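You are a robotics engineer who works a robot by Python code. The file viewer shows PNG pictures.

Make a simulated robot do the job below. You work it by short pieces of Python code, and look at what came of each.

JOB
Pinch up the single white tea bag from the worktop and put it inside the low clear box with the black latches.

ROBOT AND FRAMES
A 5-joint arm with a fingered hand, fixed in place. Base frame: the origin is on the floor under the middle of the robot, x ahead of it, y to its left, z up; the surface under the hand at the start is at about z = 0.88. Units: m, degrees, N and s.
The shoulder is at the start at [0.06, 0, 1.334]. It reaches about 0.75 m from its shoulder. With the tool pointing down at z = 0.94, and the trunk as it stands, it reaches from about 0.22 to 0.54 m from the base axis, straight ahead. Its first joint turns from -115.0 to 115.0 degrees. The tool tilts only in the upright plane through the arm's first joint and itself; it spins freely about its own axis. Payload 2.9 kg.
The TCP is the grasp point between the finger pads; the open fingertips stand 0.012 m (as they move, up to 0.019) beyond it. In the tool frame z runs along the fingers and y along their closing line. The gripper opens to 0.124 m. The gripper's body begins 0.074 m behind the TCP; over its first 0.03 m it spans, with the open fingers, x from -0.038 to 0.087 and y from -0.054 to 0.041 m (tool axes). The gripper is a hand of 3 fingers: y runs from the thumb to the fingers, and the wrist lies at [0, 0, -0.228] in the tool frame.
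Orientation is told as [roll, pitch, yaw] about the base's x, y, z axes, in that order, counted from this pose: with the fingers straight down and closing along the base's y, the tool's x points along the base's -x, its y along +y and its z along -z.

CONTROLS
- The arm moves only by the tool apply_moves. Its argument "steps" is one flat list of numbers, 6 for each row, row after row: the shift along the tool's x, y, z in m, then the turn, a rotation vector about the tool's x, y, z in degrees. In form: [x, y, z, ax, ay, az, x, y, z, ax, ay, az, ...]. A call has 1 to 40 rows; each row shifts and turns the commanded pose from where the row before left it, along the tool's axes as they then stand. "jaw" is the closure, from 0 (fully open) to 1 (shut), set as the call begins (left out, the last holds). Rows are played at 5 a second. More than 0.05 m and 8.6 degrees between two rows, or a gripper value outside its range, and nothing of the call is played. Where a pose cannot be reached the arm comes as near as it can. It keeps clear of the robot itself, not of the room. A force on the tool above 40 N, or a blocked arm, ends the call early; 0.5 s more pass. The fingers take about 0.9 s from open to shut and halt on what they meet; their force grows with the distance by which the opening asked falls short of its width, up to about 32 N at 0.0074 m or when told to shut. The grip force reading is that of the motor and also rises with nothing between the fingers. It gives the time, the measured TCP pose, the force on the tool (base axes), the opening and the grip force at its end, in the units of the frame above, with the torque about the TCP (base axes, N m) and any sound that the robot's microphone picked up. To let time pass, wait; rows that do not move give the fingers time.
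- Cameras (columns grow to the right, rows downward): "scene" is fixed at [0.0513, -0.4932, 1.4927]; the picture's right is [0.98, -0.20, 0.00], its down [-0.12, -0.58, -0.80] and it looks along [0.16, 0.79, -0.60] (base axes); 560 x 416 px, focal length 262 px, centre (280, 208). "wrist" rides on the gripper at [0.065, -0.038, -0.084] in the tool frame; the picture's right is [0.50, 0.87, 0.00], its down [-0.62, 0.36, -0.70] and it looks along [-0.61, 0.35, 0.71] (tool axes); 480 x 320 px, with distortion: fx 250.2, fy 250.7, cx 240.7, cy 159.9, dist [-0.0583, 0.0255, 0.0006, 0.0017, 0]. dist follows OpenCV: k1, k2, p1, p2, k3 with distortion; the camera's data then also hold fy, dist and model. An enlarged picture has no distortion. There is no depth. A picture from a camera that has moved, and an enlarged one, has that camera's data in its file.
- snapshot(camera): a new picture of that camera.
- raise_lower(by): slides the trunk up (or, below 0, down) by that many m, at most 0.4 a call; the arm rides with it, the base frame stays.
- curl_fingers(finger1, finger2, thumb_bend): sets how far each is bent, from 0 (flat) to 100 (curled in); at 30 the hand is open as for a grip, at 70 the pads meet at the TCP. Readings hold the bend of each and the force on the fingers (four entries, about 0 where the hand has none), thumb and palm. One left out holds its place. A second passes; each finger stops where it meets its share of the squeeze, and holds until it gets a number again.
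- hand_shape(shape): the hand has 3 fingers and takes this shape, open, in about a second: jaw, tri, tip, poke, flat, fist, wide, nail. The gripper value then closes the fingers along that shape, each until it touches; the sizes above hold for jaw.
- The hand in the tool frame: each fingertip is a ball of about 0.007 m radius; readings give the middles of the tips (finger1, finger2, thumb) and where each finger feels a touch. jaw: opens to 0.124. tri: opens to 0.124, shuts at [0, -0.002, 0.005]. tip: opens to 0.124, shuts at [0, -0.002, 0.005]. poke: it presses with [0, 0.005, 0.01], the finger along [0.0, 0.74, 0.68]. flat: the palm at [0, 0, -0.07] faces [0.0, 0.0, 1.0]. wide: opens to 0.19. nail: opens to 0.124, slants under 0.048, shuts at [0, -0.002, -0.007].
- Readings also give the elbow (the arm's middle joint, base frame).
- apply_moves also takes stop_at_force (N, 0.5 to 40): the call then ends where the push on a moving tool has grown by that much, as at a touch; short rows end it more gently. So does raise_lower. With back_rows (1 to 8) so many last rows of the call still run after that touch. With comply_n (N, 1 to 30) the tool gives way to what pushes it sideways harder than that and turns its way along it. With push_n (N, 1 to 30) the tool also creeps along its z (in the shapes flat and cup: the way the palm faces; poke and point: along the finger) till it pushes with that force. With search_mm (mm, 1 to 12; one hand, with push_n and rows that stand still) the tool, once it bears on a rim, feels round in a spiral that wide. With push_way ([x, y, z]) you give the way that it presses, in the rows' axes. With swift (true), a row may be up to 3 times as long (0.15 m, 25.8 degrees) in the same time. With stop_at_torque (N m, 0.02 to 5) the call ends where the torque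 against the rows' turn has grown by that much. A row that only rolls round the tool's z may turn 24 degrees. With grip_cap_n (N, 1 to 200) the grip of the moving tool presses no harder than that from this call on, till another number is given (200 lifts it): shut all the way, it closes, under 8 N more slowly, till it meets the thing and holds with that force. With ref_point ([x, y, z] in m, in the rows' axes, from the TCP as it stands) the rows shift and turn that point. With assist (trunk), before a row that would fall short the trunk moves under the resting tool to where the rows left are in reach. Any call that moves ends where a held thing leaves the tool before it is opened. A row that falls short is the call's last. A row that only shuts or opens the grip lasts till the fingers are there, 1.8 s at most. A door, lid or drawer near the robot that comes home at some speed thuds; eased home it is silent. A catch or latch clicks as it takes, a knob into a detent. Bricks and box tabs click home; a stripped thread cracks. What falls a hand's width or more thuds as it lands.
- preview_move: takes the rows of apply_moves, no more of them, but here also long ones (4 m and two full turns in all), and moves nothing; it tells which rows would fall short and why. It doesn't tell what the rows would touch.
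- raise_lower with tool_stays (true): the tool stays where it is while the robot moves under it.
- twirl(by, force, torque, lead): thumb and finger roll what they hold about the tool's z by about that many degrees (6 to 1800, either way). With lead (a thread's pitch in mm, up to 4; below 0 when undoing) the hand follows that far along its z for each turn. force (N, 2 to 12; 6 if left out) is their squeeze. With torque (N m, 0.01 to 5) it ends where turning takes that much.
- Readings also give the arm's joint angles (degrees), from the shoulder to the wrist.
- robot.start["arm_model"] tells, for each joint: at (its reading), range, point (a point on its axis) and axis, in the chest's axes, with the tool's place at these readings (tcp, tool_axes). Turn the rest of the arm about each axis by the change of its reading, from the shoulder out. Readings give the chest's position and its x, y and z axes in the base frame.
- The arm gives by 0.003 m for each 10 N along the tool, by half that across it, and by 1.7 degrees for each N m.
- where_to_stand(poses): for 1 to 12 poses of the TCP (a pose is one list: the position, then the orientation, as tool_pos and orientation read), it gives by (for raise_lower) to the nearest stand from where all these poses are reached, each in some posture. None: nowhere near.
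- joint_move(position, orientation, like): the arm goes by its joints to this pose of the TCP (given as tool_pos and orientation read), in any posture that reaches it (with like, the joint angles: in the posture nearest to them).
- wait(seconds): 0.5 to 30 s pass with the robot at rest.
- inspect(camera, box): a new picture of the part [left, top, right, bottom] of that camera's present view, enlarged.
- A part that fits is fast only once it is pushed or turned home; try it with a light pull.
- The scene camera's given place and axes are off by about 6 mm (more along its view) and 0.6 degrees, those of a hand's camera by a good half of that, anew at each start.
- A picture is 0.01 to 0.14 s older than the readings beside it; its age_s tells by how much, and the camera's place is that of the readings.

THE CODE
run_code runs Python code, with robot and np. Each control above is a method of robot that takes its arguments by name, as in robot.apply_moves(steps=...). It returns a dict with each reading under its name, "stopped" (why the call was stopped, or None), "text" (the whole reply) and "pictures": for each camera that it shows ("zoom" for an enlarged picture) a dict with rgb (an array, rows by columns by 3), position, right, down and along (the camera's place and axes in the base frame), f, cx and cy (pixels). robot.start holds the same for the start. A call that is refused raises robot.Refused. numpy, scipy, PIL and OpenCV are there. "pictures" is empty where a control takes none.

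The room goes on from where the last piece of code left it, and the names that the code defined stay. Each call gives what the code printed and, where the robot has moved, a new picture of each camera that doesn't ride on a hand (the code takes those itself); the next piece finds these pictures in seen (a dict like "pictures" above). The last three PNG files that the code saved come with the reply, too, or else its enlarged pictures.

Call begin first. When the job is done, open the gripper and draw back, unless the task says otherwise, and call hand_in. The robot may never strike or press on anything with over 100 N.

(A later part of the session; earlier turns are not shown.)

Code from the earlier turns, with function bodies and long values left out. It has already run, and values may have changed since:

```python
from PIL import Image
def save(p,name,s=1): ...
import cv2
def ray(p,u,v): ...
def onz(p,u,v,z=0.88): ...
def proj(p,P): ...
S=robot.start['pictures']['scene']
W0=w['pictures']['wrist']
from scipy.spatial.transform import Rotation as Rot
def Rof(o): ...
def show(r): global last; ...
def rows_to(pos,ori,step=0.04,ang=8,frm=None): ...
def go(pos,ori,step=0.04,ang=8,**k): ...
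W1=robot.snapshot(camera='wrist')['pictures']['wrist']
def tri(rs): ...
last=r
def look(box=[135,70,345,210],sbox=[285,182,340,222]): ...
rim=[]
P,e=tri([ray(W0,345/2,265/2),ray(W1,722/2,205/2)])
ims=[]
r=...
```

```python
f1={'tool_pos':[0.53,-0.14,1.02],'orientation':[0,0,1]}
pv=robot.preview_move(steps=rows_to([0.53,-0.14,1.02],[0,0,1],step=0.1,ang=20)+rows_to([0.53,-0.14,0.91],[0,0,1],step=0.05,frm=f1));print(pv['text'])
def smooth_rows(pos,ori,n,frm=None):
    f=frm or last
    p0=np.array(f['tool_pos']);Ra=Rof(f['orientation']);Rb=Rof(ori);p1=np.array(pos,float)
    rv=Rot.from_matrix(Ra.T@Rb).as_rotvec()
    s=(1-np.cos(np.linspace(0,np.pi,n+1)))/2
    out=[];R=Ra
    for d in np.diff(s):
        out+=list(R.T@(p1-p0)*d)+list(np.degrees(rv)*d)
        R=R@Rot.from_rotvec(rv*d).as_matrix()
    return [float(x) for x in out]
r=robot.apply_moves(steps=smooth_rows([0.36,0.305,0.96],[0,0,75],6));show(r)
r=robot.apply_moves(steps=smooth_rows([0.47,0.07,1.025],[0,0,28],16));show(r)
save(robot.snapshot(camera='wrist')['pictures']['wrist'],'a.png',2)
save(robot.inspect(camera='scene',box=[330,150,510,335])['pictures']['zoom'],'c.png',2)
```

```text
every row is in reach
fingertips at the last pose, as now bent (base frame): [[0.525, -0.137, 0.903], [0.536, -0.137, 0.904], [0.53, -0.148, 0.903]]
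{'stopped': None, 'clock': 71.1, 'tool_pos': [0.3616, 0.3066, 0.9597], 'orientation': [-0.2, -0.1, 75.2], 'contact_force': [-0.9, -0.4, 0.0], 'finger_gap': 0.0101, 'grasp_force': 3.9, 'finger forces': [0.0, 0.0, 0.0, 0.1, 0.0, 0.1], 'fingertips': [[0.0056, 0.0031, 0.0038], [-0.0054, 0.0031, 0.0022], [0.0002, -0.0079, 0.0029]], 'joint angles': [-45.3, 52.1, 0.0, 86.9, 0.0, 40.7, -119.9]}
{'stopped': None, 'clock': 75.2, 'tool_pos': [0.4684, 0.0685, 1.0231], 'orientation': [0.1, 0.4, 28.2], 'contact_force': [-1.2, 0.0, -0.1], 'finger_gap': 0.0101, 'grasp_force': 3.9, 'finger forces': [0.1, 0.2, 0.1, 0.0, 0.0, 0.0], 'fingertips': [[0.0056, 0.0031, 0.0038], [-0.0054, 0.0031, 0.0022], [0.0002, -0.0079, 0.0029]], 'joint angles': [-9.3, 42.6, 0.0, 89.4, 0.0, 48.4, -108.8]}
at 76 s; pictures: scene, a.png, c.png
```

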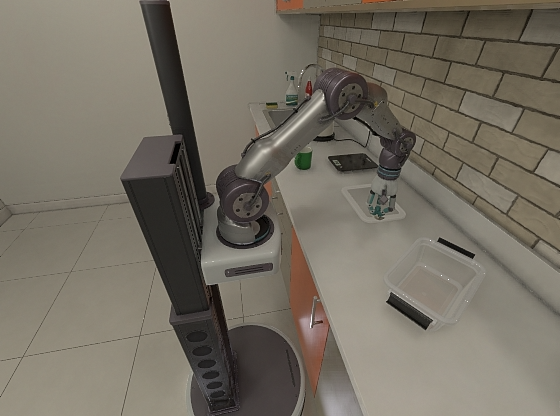

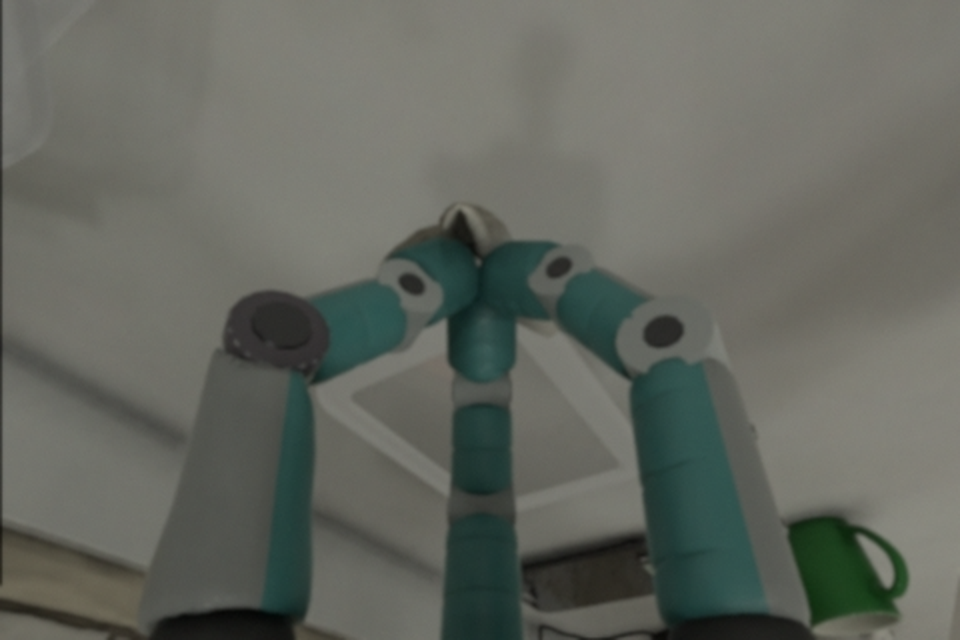

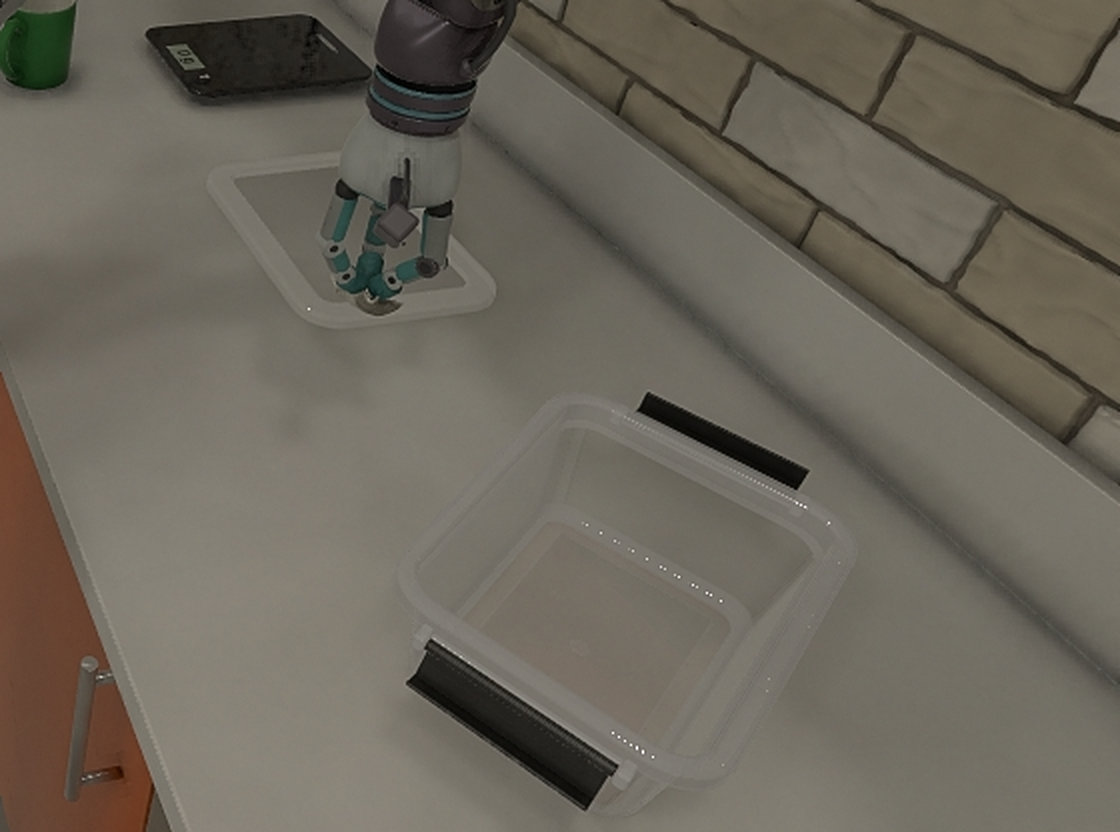

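```python
Zb=robot.inspect(camera='scene',box=[330,150,510,335])['pictures']['zoom']
print(onz(Zb,579/2,648/2,0.883),onz(Zb,579/2,648/2,0.872))
r=robot.apply_moves(steps=smooth_rows([0.528,-0.142,1.025],[0,0,1],12));show(r)
save(robot.snapshot(camera='wrist')['pictures']['wrist'],'a.png',2)
save(robot.inspect(camera='scene',box=[360,170,530,335])['pictures']['zoom'],'c.png',2)
```

```text
[ 0.52062988 -0.14932645  0.883     ] [ 0.52909737 -0.1431224   0.872     ]
{'stopped': None, 'clock': 79.1, 'tool_pos': [0.5258, -0.1427, 1.0236], 'orientation': [-0.1, -0.2, 0.8], 'contact_force': [0.4, -0.4, -0.3], 'finger_gap': 0.0101, 'grasp_force': 3.8, 'finger forces': [0.0, 0.0, 0.0, 0.0, 0.1, 0.0], 'fingertips': [[0.0056, 0.0031, 0.0038], [-0.0054, 0.0031, 0.0022], [0.0002, -0.0079, 0.0029]], 'joint angles': [17.2, 57.7, 0.0, 56.2, 0.0, 66.0, -108.0]}
at 80 s; pictures: scene, a.png, c.png
```

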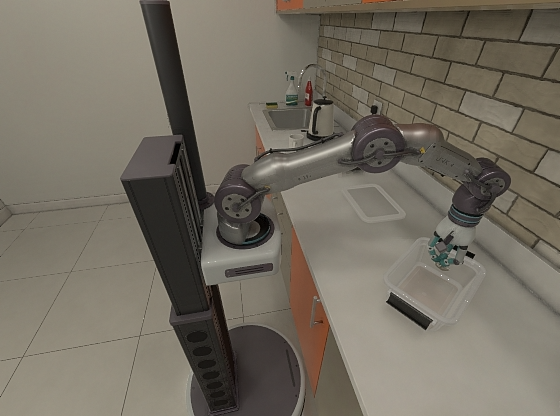

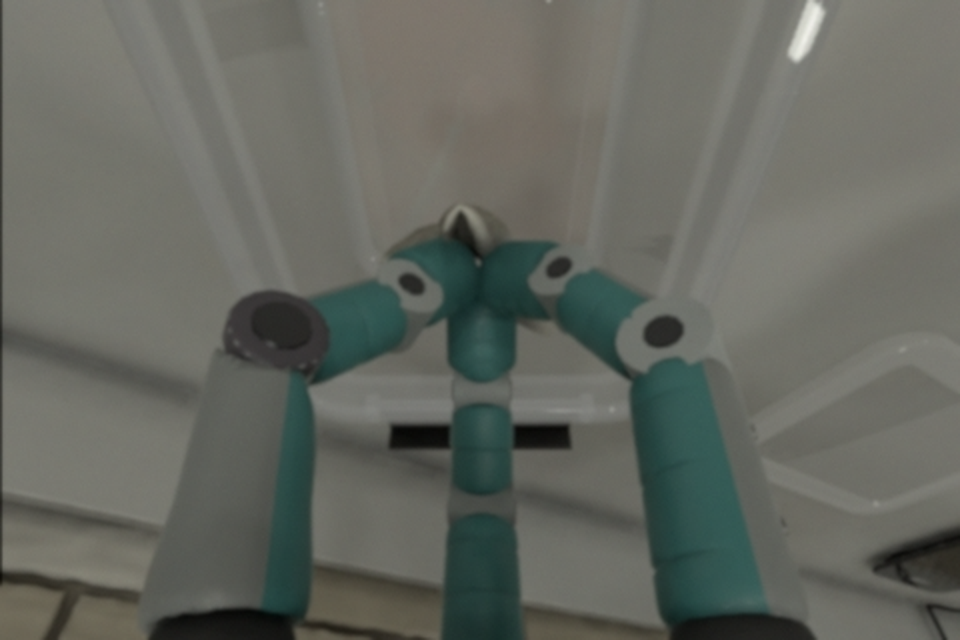

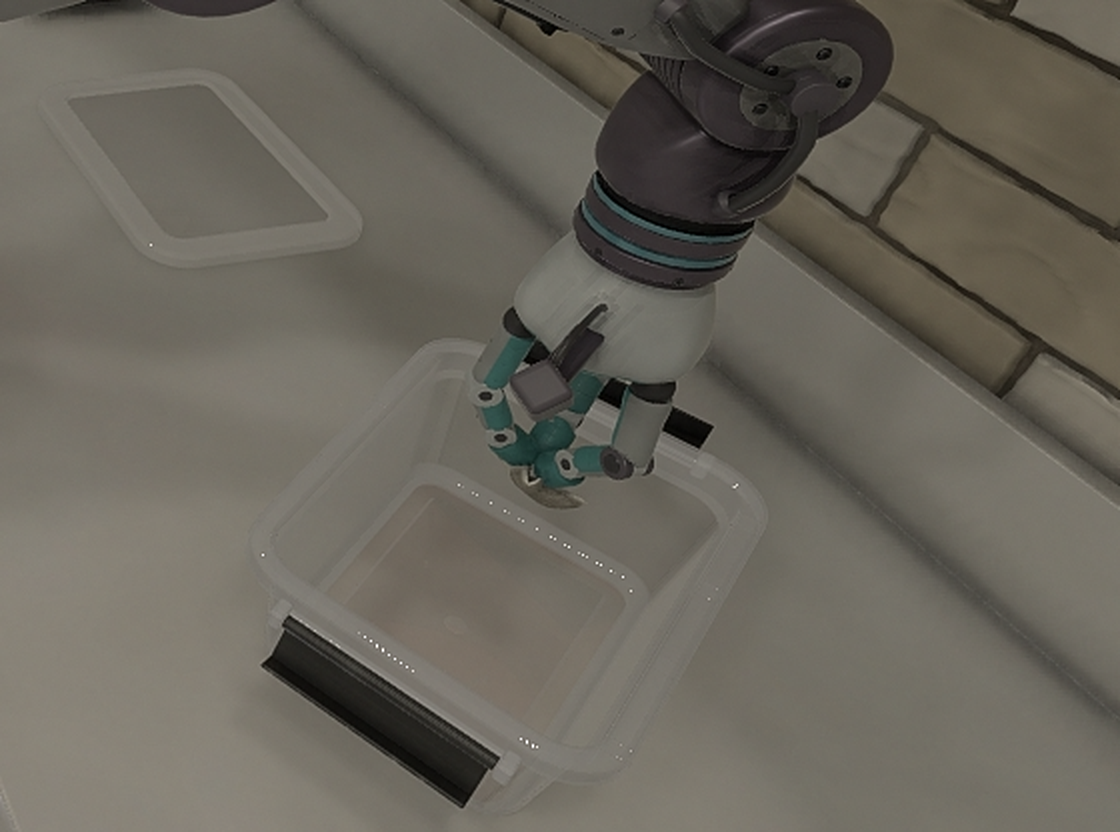

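```python
r=robot.apply_moves(steps=smooth_rows([0.528,-0.142,0.96],[0,0,1],7),stop_at_force=4);show(r)
if not r['stopped']:
    r=robot.apply_moves(steps=smooth_rows([0.528,-0.142,0.912],[0,0,1],10),stop_at_force=3.5);show(r)
save(robot.snapshot(camera='wrist')['pictures']['wrist'],'a.png',2)
save(robot.inspect(camera='scene',box=[375,220,505,335])['pictures']['zoom'],'c.png',2)
```

```text
{'stopped': None, 'clock': 83.1, 'tool_pos': [0.5285, -0.1419, 0.9584], 'orientation': [0.1, 0.4, 0.8], 'contact_force': [0.2, 0.6, -0.3], 'finger_gap': 0.0101, 'grasp_force': 3.5, 'finger forces': [0.0, 0.1, 0.0, 0.0, 0.1, 0.0], 'fingertips': [[0.0056, 0.0031, 0.0038], [-0.0054, 0.0031, 0.0022], [0.0002, -0.0079, 0.0029]], 'joint angles': [16.9, 65.0, 0.0, 56.7, 0.0, 58.6, -107.7]}
{'stopped': None, 'clock': 86.0, 'tool_pos': [0.5276, -0.1411, 0.9114], 'orientation': [-0.2, -0.1, 0.8], 'contact_force': [-0.2, 0.1, -0.4], 'finger_gap': 0.0101, 'grasp_force': 3.5, 'finger forces': [0.0, 0.0, 0.0, 0.0, 0.0, 0.0], 'fingertips': [[0.0056, 0.0031, 0.0038], [-0.0054, 0.0031, 0.0022], [0.0002, -0.0079, 0.0029]], 'joint angles': [17.0, 70.2, 0.0, 57.1, 0.0, 52.4, -107.8]}
at 86 s; pictures: scene, a.png, c.png
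```

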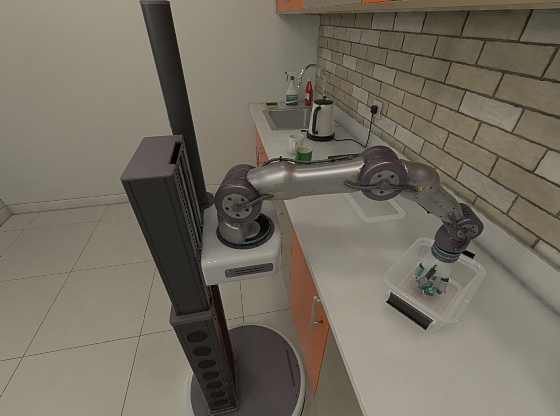

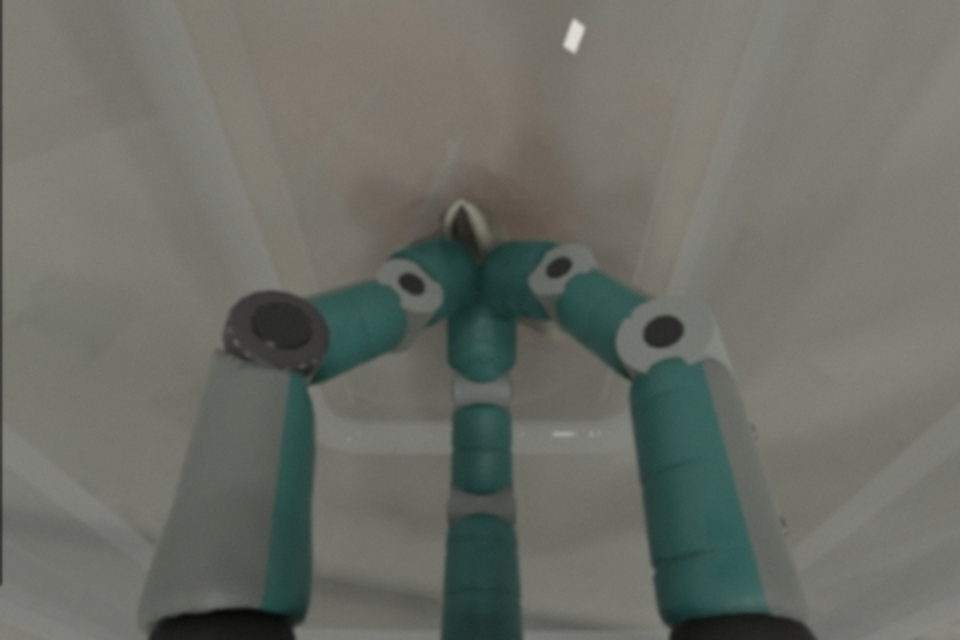

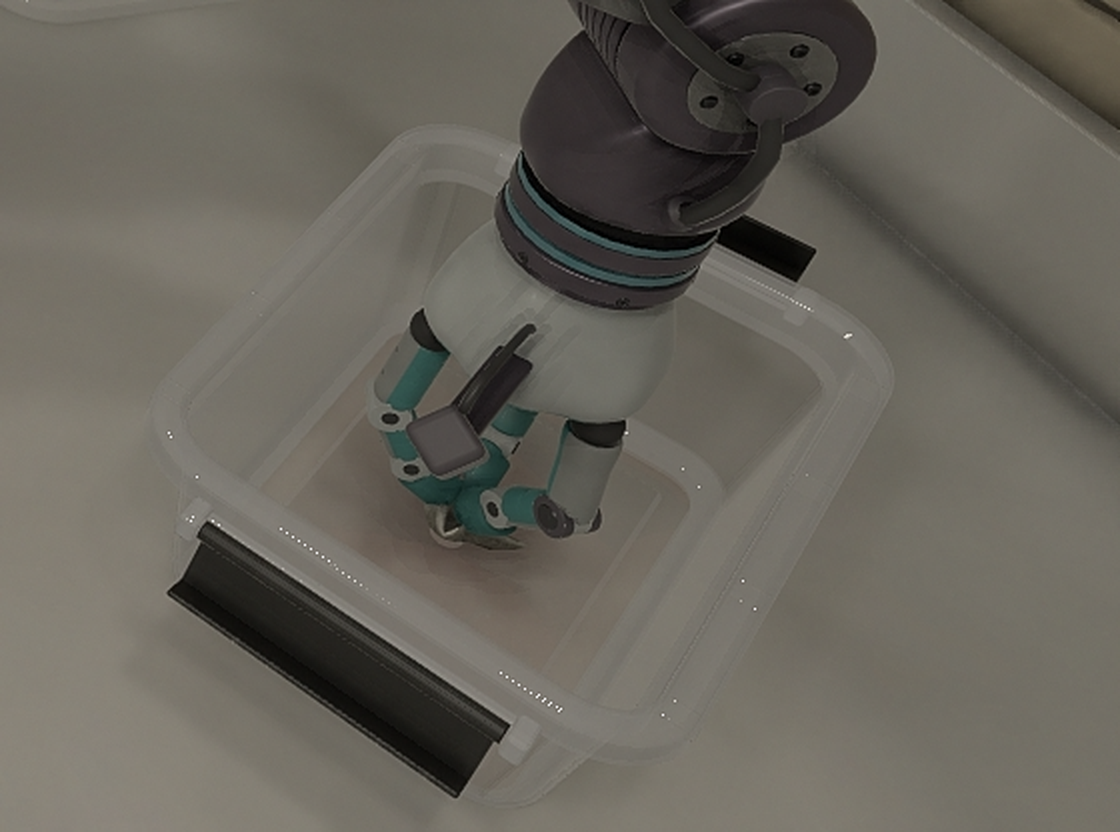

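```python
r=robot.apply_moves(steps=[0,0,0.002,0,0,0]*2,stop_at_force=3.5);show(r)
for j in [0.8,0.58]:
    r=robot.apply_moves(steps=[0]*6*3,jaw=j);show(r)
r=robot.wait(seconds=1);show(r)
save(robot.snapshot(camera='wrist')['pictures']['wrist'],'a.png',2)
save(robot.inspect(camera='scene',box=[375,220,505,335])['pictures']['zoom'],'c.png',2)
```

```text
{'stopped': 'stopped in row 2: the held thing left the tool; the commanded pose is now the measured one', 'clock': 87.3, 'tool_pos': [0.5277, -0.142, 0.9078], 'orientation': [-0.2, -0.1, 0.8], 'contact_force': [-0.3, -0.7, 0.2], 'finger_gap': 0.0, 'grasp_force': 0.1, 'finger forces': [0.1, 0.0, 0.0, 0.0, 0.1, 0.0], 'fingertips': [[0.006, 0.0027, 0.0052], [-0.0075, 0.0037, 0.0049], [0.0003, -0.0074, 0.0062]], 'joint angles': [16.9, 70.7, 0.0, 57.1, 0.0, 52.0, -107.7]}
{'stopped': None, 'clock': 88.4, 'tool_pos': [0.5277, -0.142, 0.9078], 'orientation': [-0.2, -0.1, 0.8], 'contact_force': [0.0, 0.0, -0.7], 'finger_gap': 0.0231, 'grasp_force': 0.2, 'finger forces': [0.1, 0.0, 0.0, 0.0, 0.0, 0.1], 'fingertips': [[0.016, 0.0093, 0.0049], [-0.0161, 0.0089, 0.0038], [0.0002, -0.0191, 0.005]], 'joint angles': [16.9, 70.7, 0.0, 57.1, 0.0, 52.0, -107.7]}
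{'stopped': None, 'clock': 89.6, 'tool_pos': [0.5277, -0.142, 0.9078], 'orientation': [-0.2, -0.1, 0.8], 'contact_force': [0.2, 0.6, -0.2], 'finger_gap': 0.0503, 'grasp_force': 0.1, 'finger forces': [0.0, 0.0, 0.0, 0.0, 0.1, 0.0], 'fingertips': [[0.0273, 0.0157, 0.0047], [-0.0276, 0.0158, 0.0049], [-0.0006, -0.0329, 0.0057]], 'joint angles': [16.9, 70.7, 0.0, 57.1, 0.0, 52.0, -107.7]}
{'stopped': None, 'clock': 90.6, 'tool_pos': [0.5277, -0.142, 0.9078], 'orientation': [-0.2, -0.1, 0.8], 'contact_force': [-0.7, 0.4, 0.6], 'finger_gap': 0.0503, 'grasp_force': 0.0, 'finger forces': [0.0, 0.0, 0.0, 0.0, 0.0, 0.0], 'fingertips': [[0.0273, 0.0157, 0.0047], [-0.0276, 0.0158, 0.0049], [-0.0006, -0.0329, 0.0057]], 'joint angles': [16.9, 70.7, 0.0, 57.1, 0.0, 52.0, -107.7]}
at 91 s; pictures: scene, a.png, c.png
```

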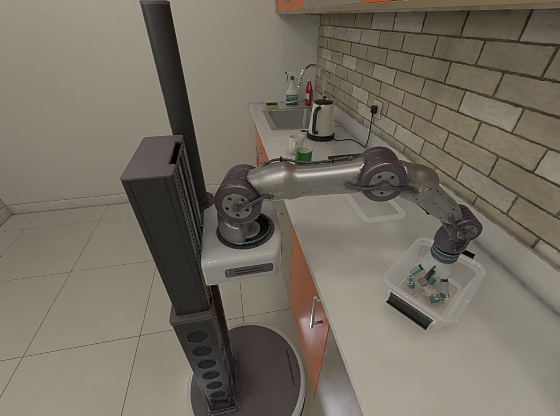

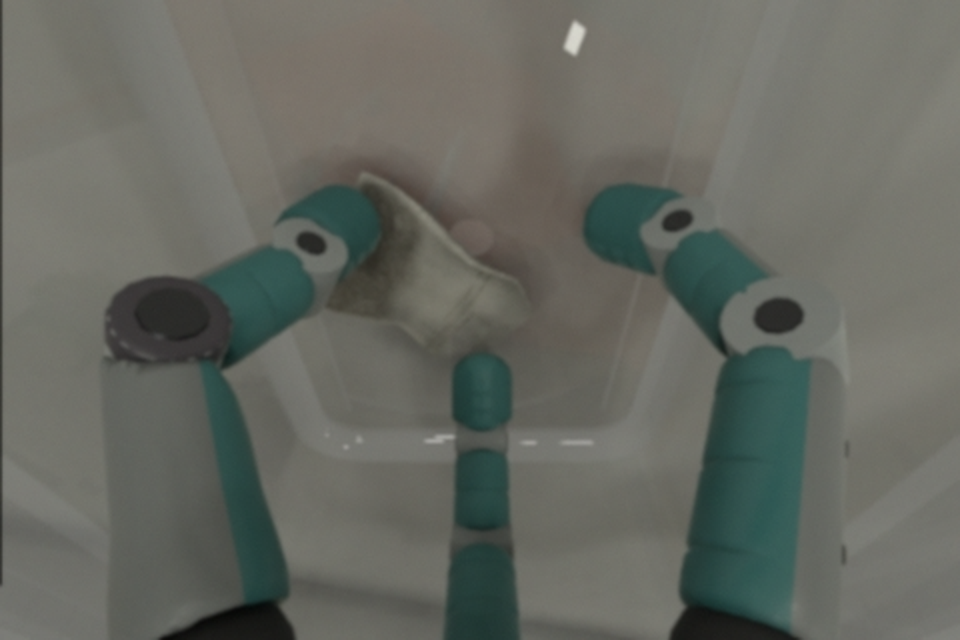

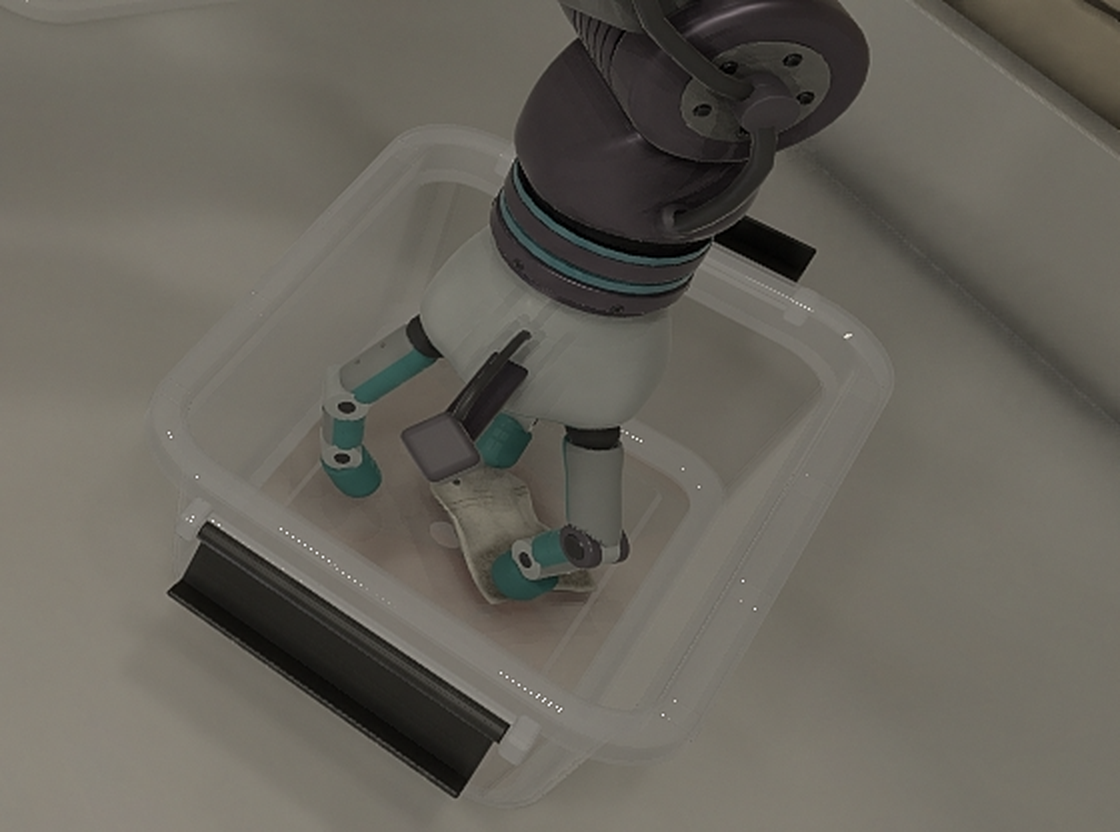

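```python
r=robot.apply_moves(steps=smooth_rows([0.528,-0.142,0.95],[0,0,1],8));show(r)
save(robot.snapshot(camera='wrist')['pictures']['wrist'],'a.png',2)
r=robot.apply_moves(steps=smooth_rows([0.52,-0.14,1.04],[0,0,1],8));show(r)
save(robot.snapshot(camera='wrist')['pictures']['wrist'],'b.png',2)
save(robot.inspect(camera='scene',box=[375,220,505,335])['pictures']['zoom'],'c.png',2)
```

```text
{'stopped': None, 'clock': 92.7, 'tool_pos': [0.5295, -0.1414, 0.9517], 'orientation': [-0.2, -0.1, 0.8], 'contact_force': [-0.1, 0.2, 0.4], 'finger_gap': 0.0503, 'grasp_force': 0.2, 'finger forces': [0.0, 0.1, 0.1, 0.0, 0.0, 0.0], 'fingertips': [[0.0273, 0.0157, 0.0047], [-0.0276, 0.0158, 0.0049], [-0.0006, -0.0329, 0.0057]], 'joint angles': [16.9, 65.3, 0.0, 58.0, 0.0, 56.5, -107.7]}
{'stopped': None, 'clock': 94.5, 'tool_pos': [0.5191, -0.1415, 1.0399], 'orientation': [0.0, 0.1, 1.1], 'contact_force': [0.1, 0.0, 0.2], 'finger_gap': 0.0503, 'grasp_force': 0.1, 'finger forces': [0.0, 0.1, 0.1, 0.0, 0.1, 0.0], 'fingertips': [[0.0273, 0.0157, 0.0047], [-0.0276, 0.0158, 0.0049], [-0.0006, -0.0329, 0.0057]], 'joint angles': [17.2, 54.6, 0.0, 58.5, 0.0, 66.8, -108.3]}
at 95 s; pictures: scene, a.png, b.png, c.png
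```

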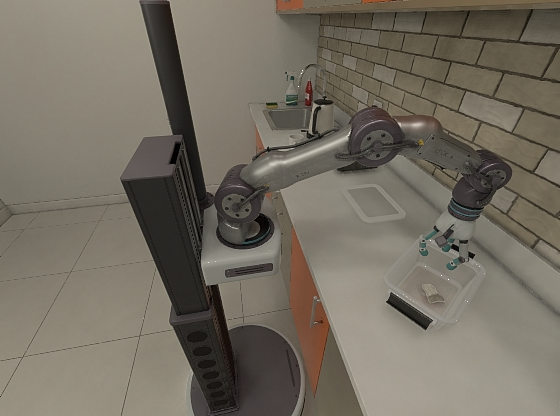

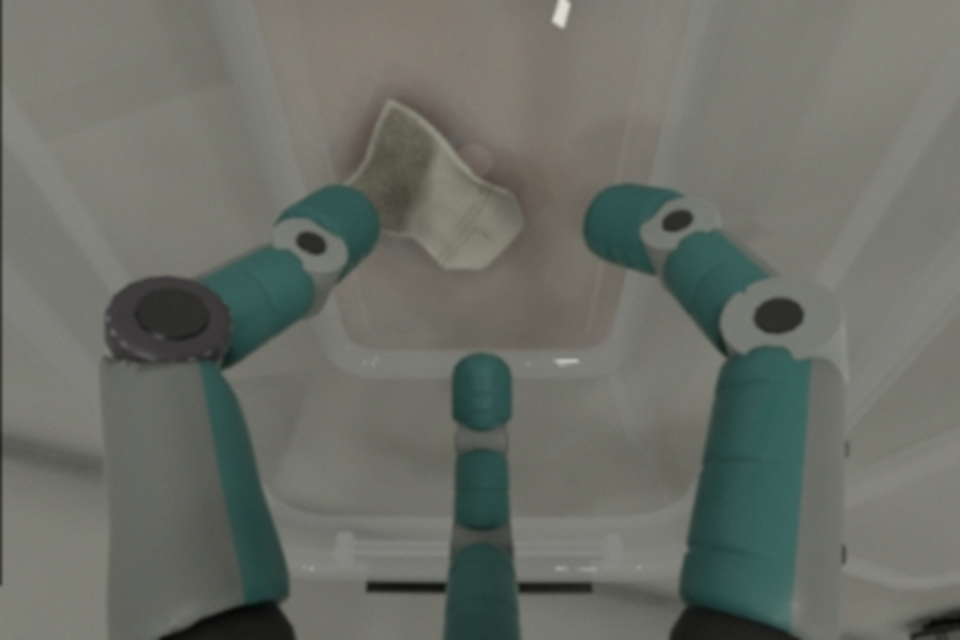

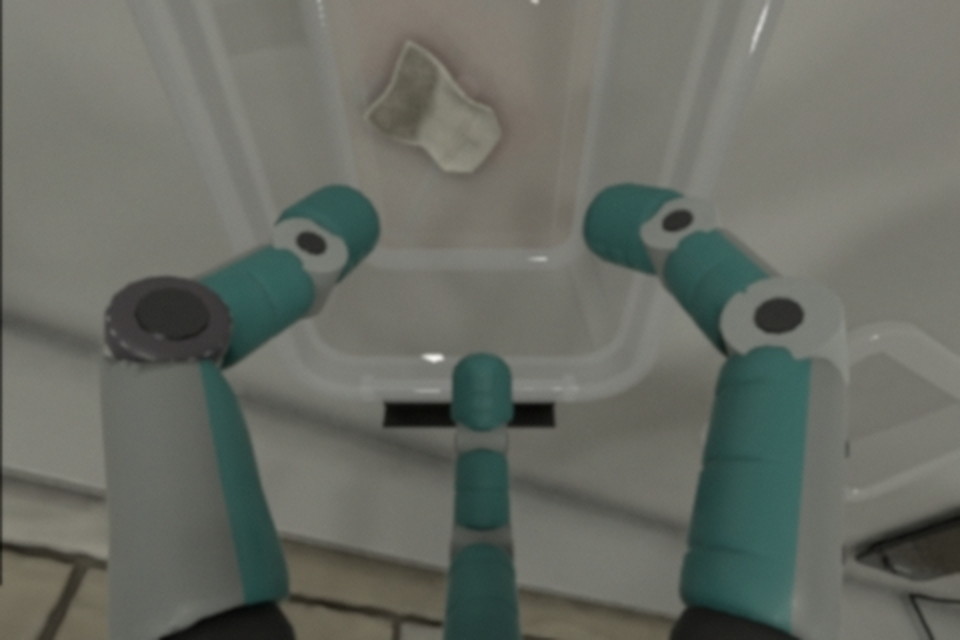

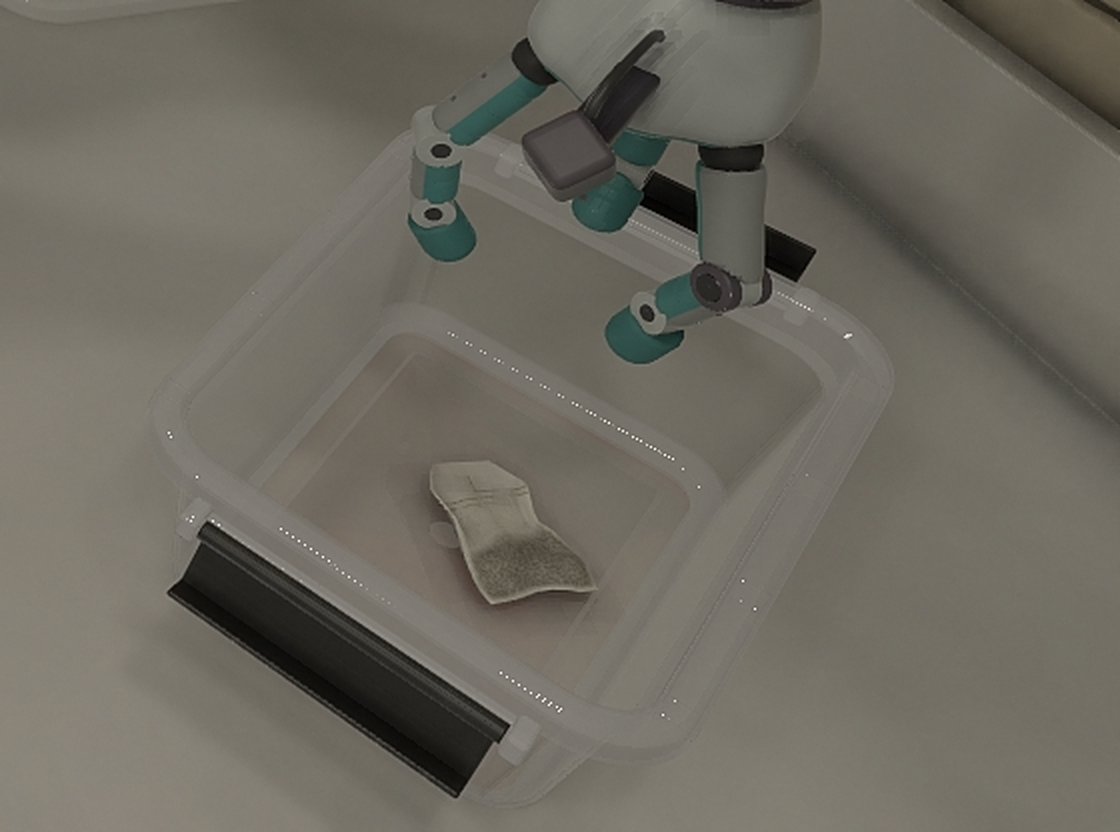

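```python
r=go([0.40,-0.12,1.11],[0,0,0],step=0.025,jaw=0.0)
r=robot.raise_lower(by=0.15);show(r)
r=robot.wait(seconds=2);show(r)
E=robot.snapshot(camera='scene')['pictures']['scene']
a=np.asarray(S['rgb'])[80:345,260:520];b=np.asarray(E['rgb'])[80:345,260:520]
Image.fromarray(np.hstack([a,b]).astype('uint8')).resize((1560,795),Image.LANCZOS).save('a.png')
save(robot.snapshot(camera='wrist')['pictures']['wrist'],'b.png',2)
```

```text
{'stopped': None, 'clock': 96.7, 'tool_pos': [0.3991, -0.1185, 1.1101], 'orientation': [-0.1, -0.1, 0.1], 'contact_force': [-0.9, -0.5, 0.8], 'finger_gap': 0.124, 'grasp_force': 0.1, 'finger forces': [0.1, 0.1, 0.0, 0.1, 0.1, 0.0], 'fingertips': [[0.0587, 0.0335, 0.0053], [-0.0594, 0.0339, 0.0051], [0.0005, -0.0695, 0.0049]], 'joint angles': [19.4, 24.7, 0.0, 99.0, 0.0, 56.1, -109.5]}
{'stopped': None, 'clock': 99.0, 'tool_pos': [0.4001, -0.1179, 1.2596], 'orientation': [-0.1, -0.1, 0.1], 'contact_force': [-0.2, 0.1, 0.2], 'finger_gap': 0.124, 'grasp_force': 0.0, 'finger forces': [0.1, 0.0, 0.0, 0.0, 0.0, 0.0], 'fingertips': [[0.0587, 0.0335, 0.0053], [-0.0594, 0.0339, 0.0051], [0.0005, -0.0695, 0.0049]], 'joint angles': [19.5, 24.7, 0.0, 99.0, 0.0, 56.2, -109.6]}
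{'stopped': None, 'clock': 101.0, 'tool_pos': [0.4002, -0.1179, 1.2601], 'orientation': [-0.1, -0.1, 0.1], 'contact_force': [-0.5, -0.5, 0.0], 'finger_gap': 0.124, 'grasp_force': 0.0, 'finger forces': [0.0, 0.0, 0.0, 0.0, 0.0, 0.0], 'fingertips': [[0.0587, 0.0335, 0.0053], [-0.0594, 0.0339, 0.0051], [0.0005, -0.0695, 0.0049]], 'joint angles': [19.5, 24.6, 0.0, 98.9, 0.0, 56.3, -109.6]}
at 101 s; pictures: scene, a.png, b.png
```

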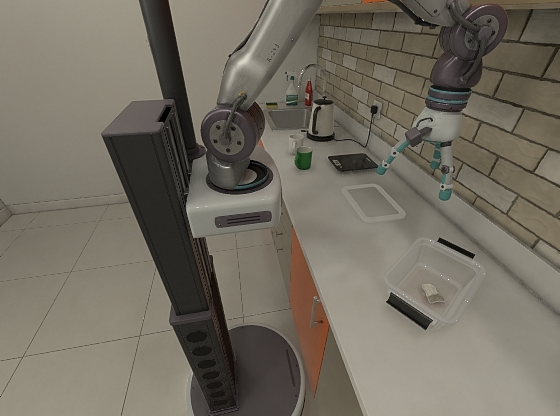

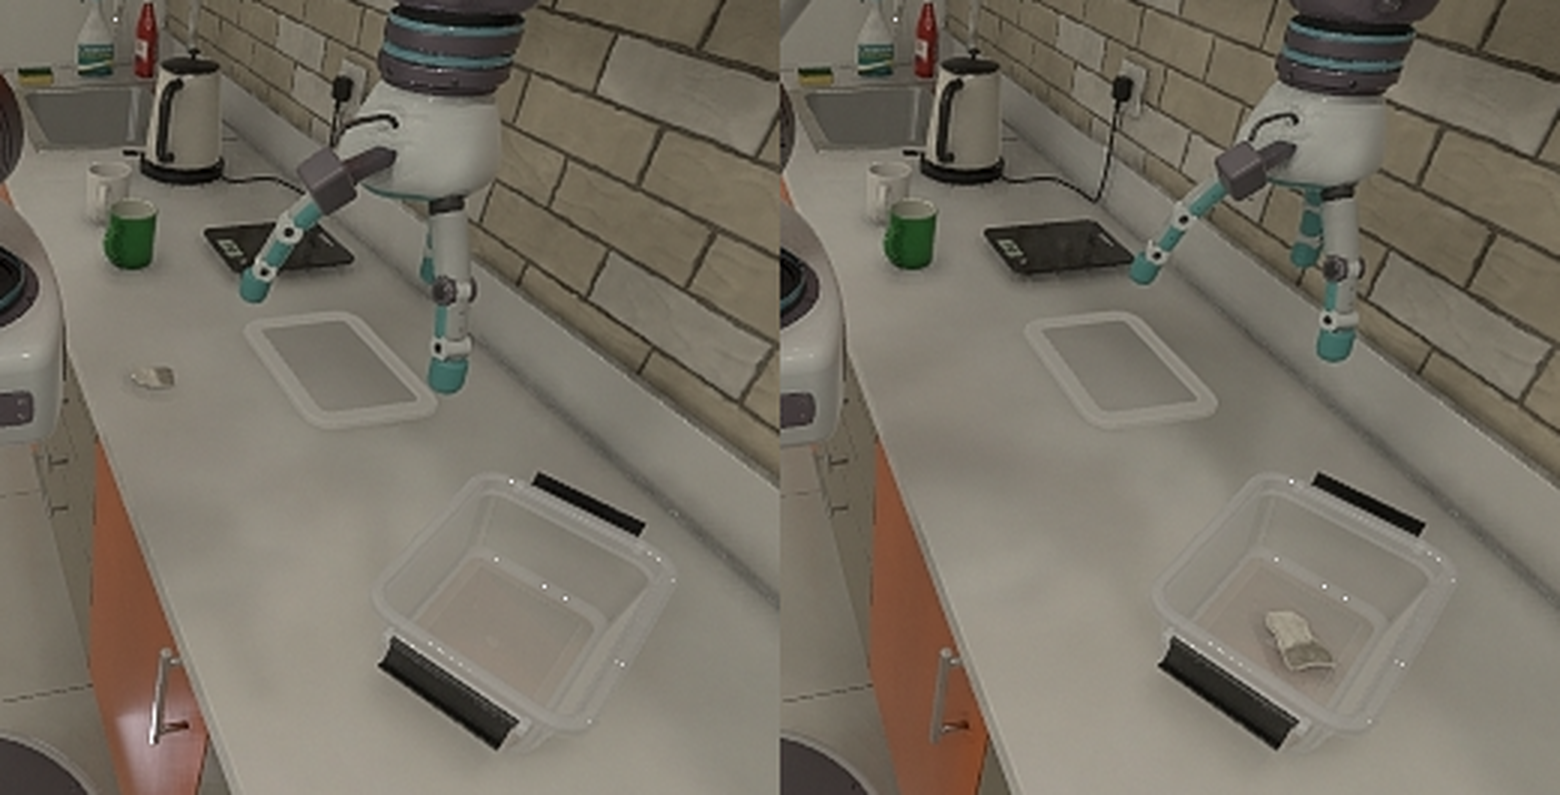

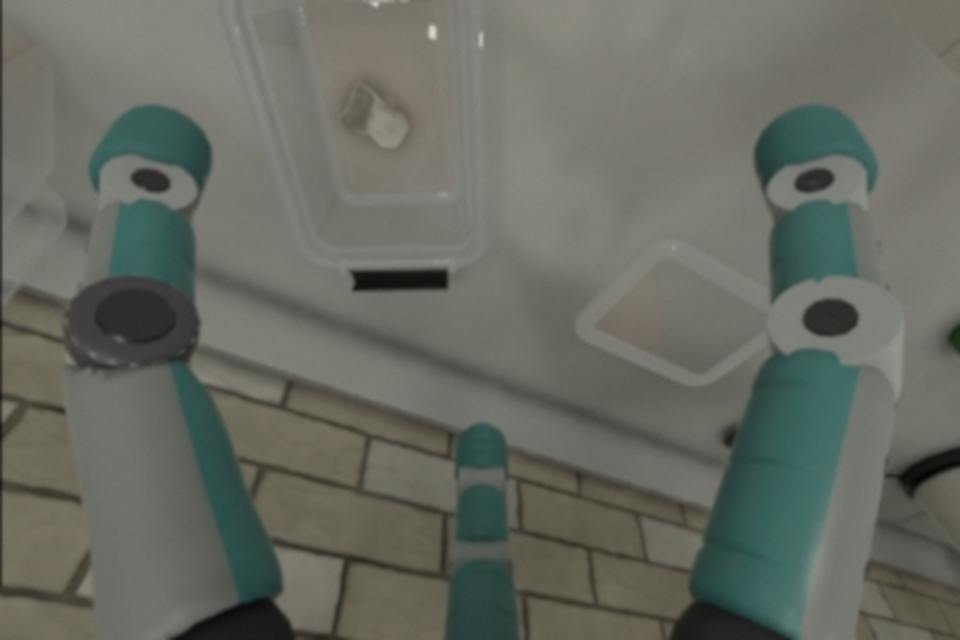

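Request:
hand_in()

```text
Handed in.
```

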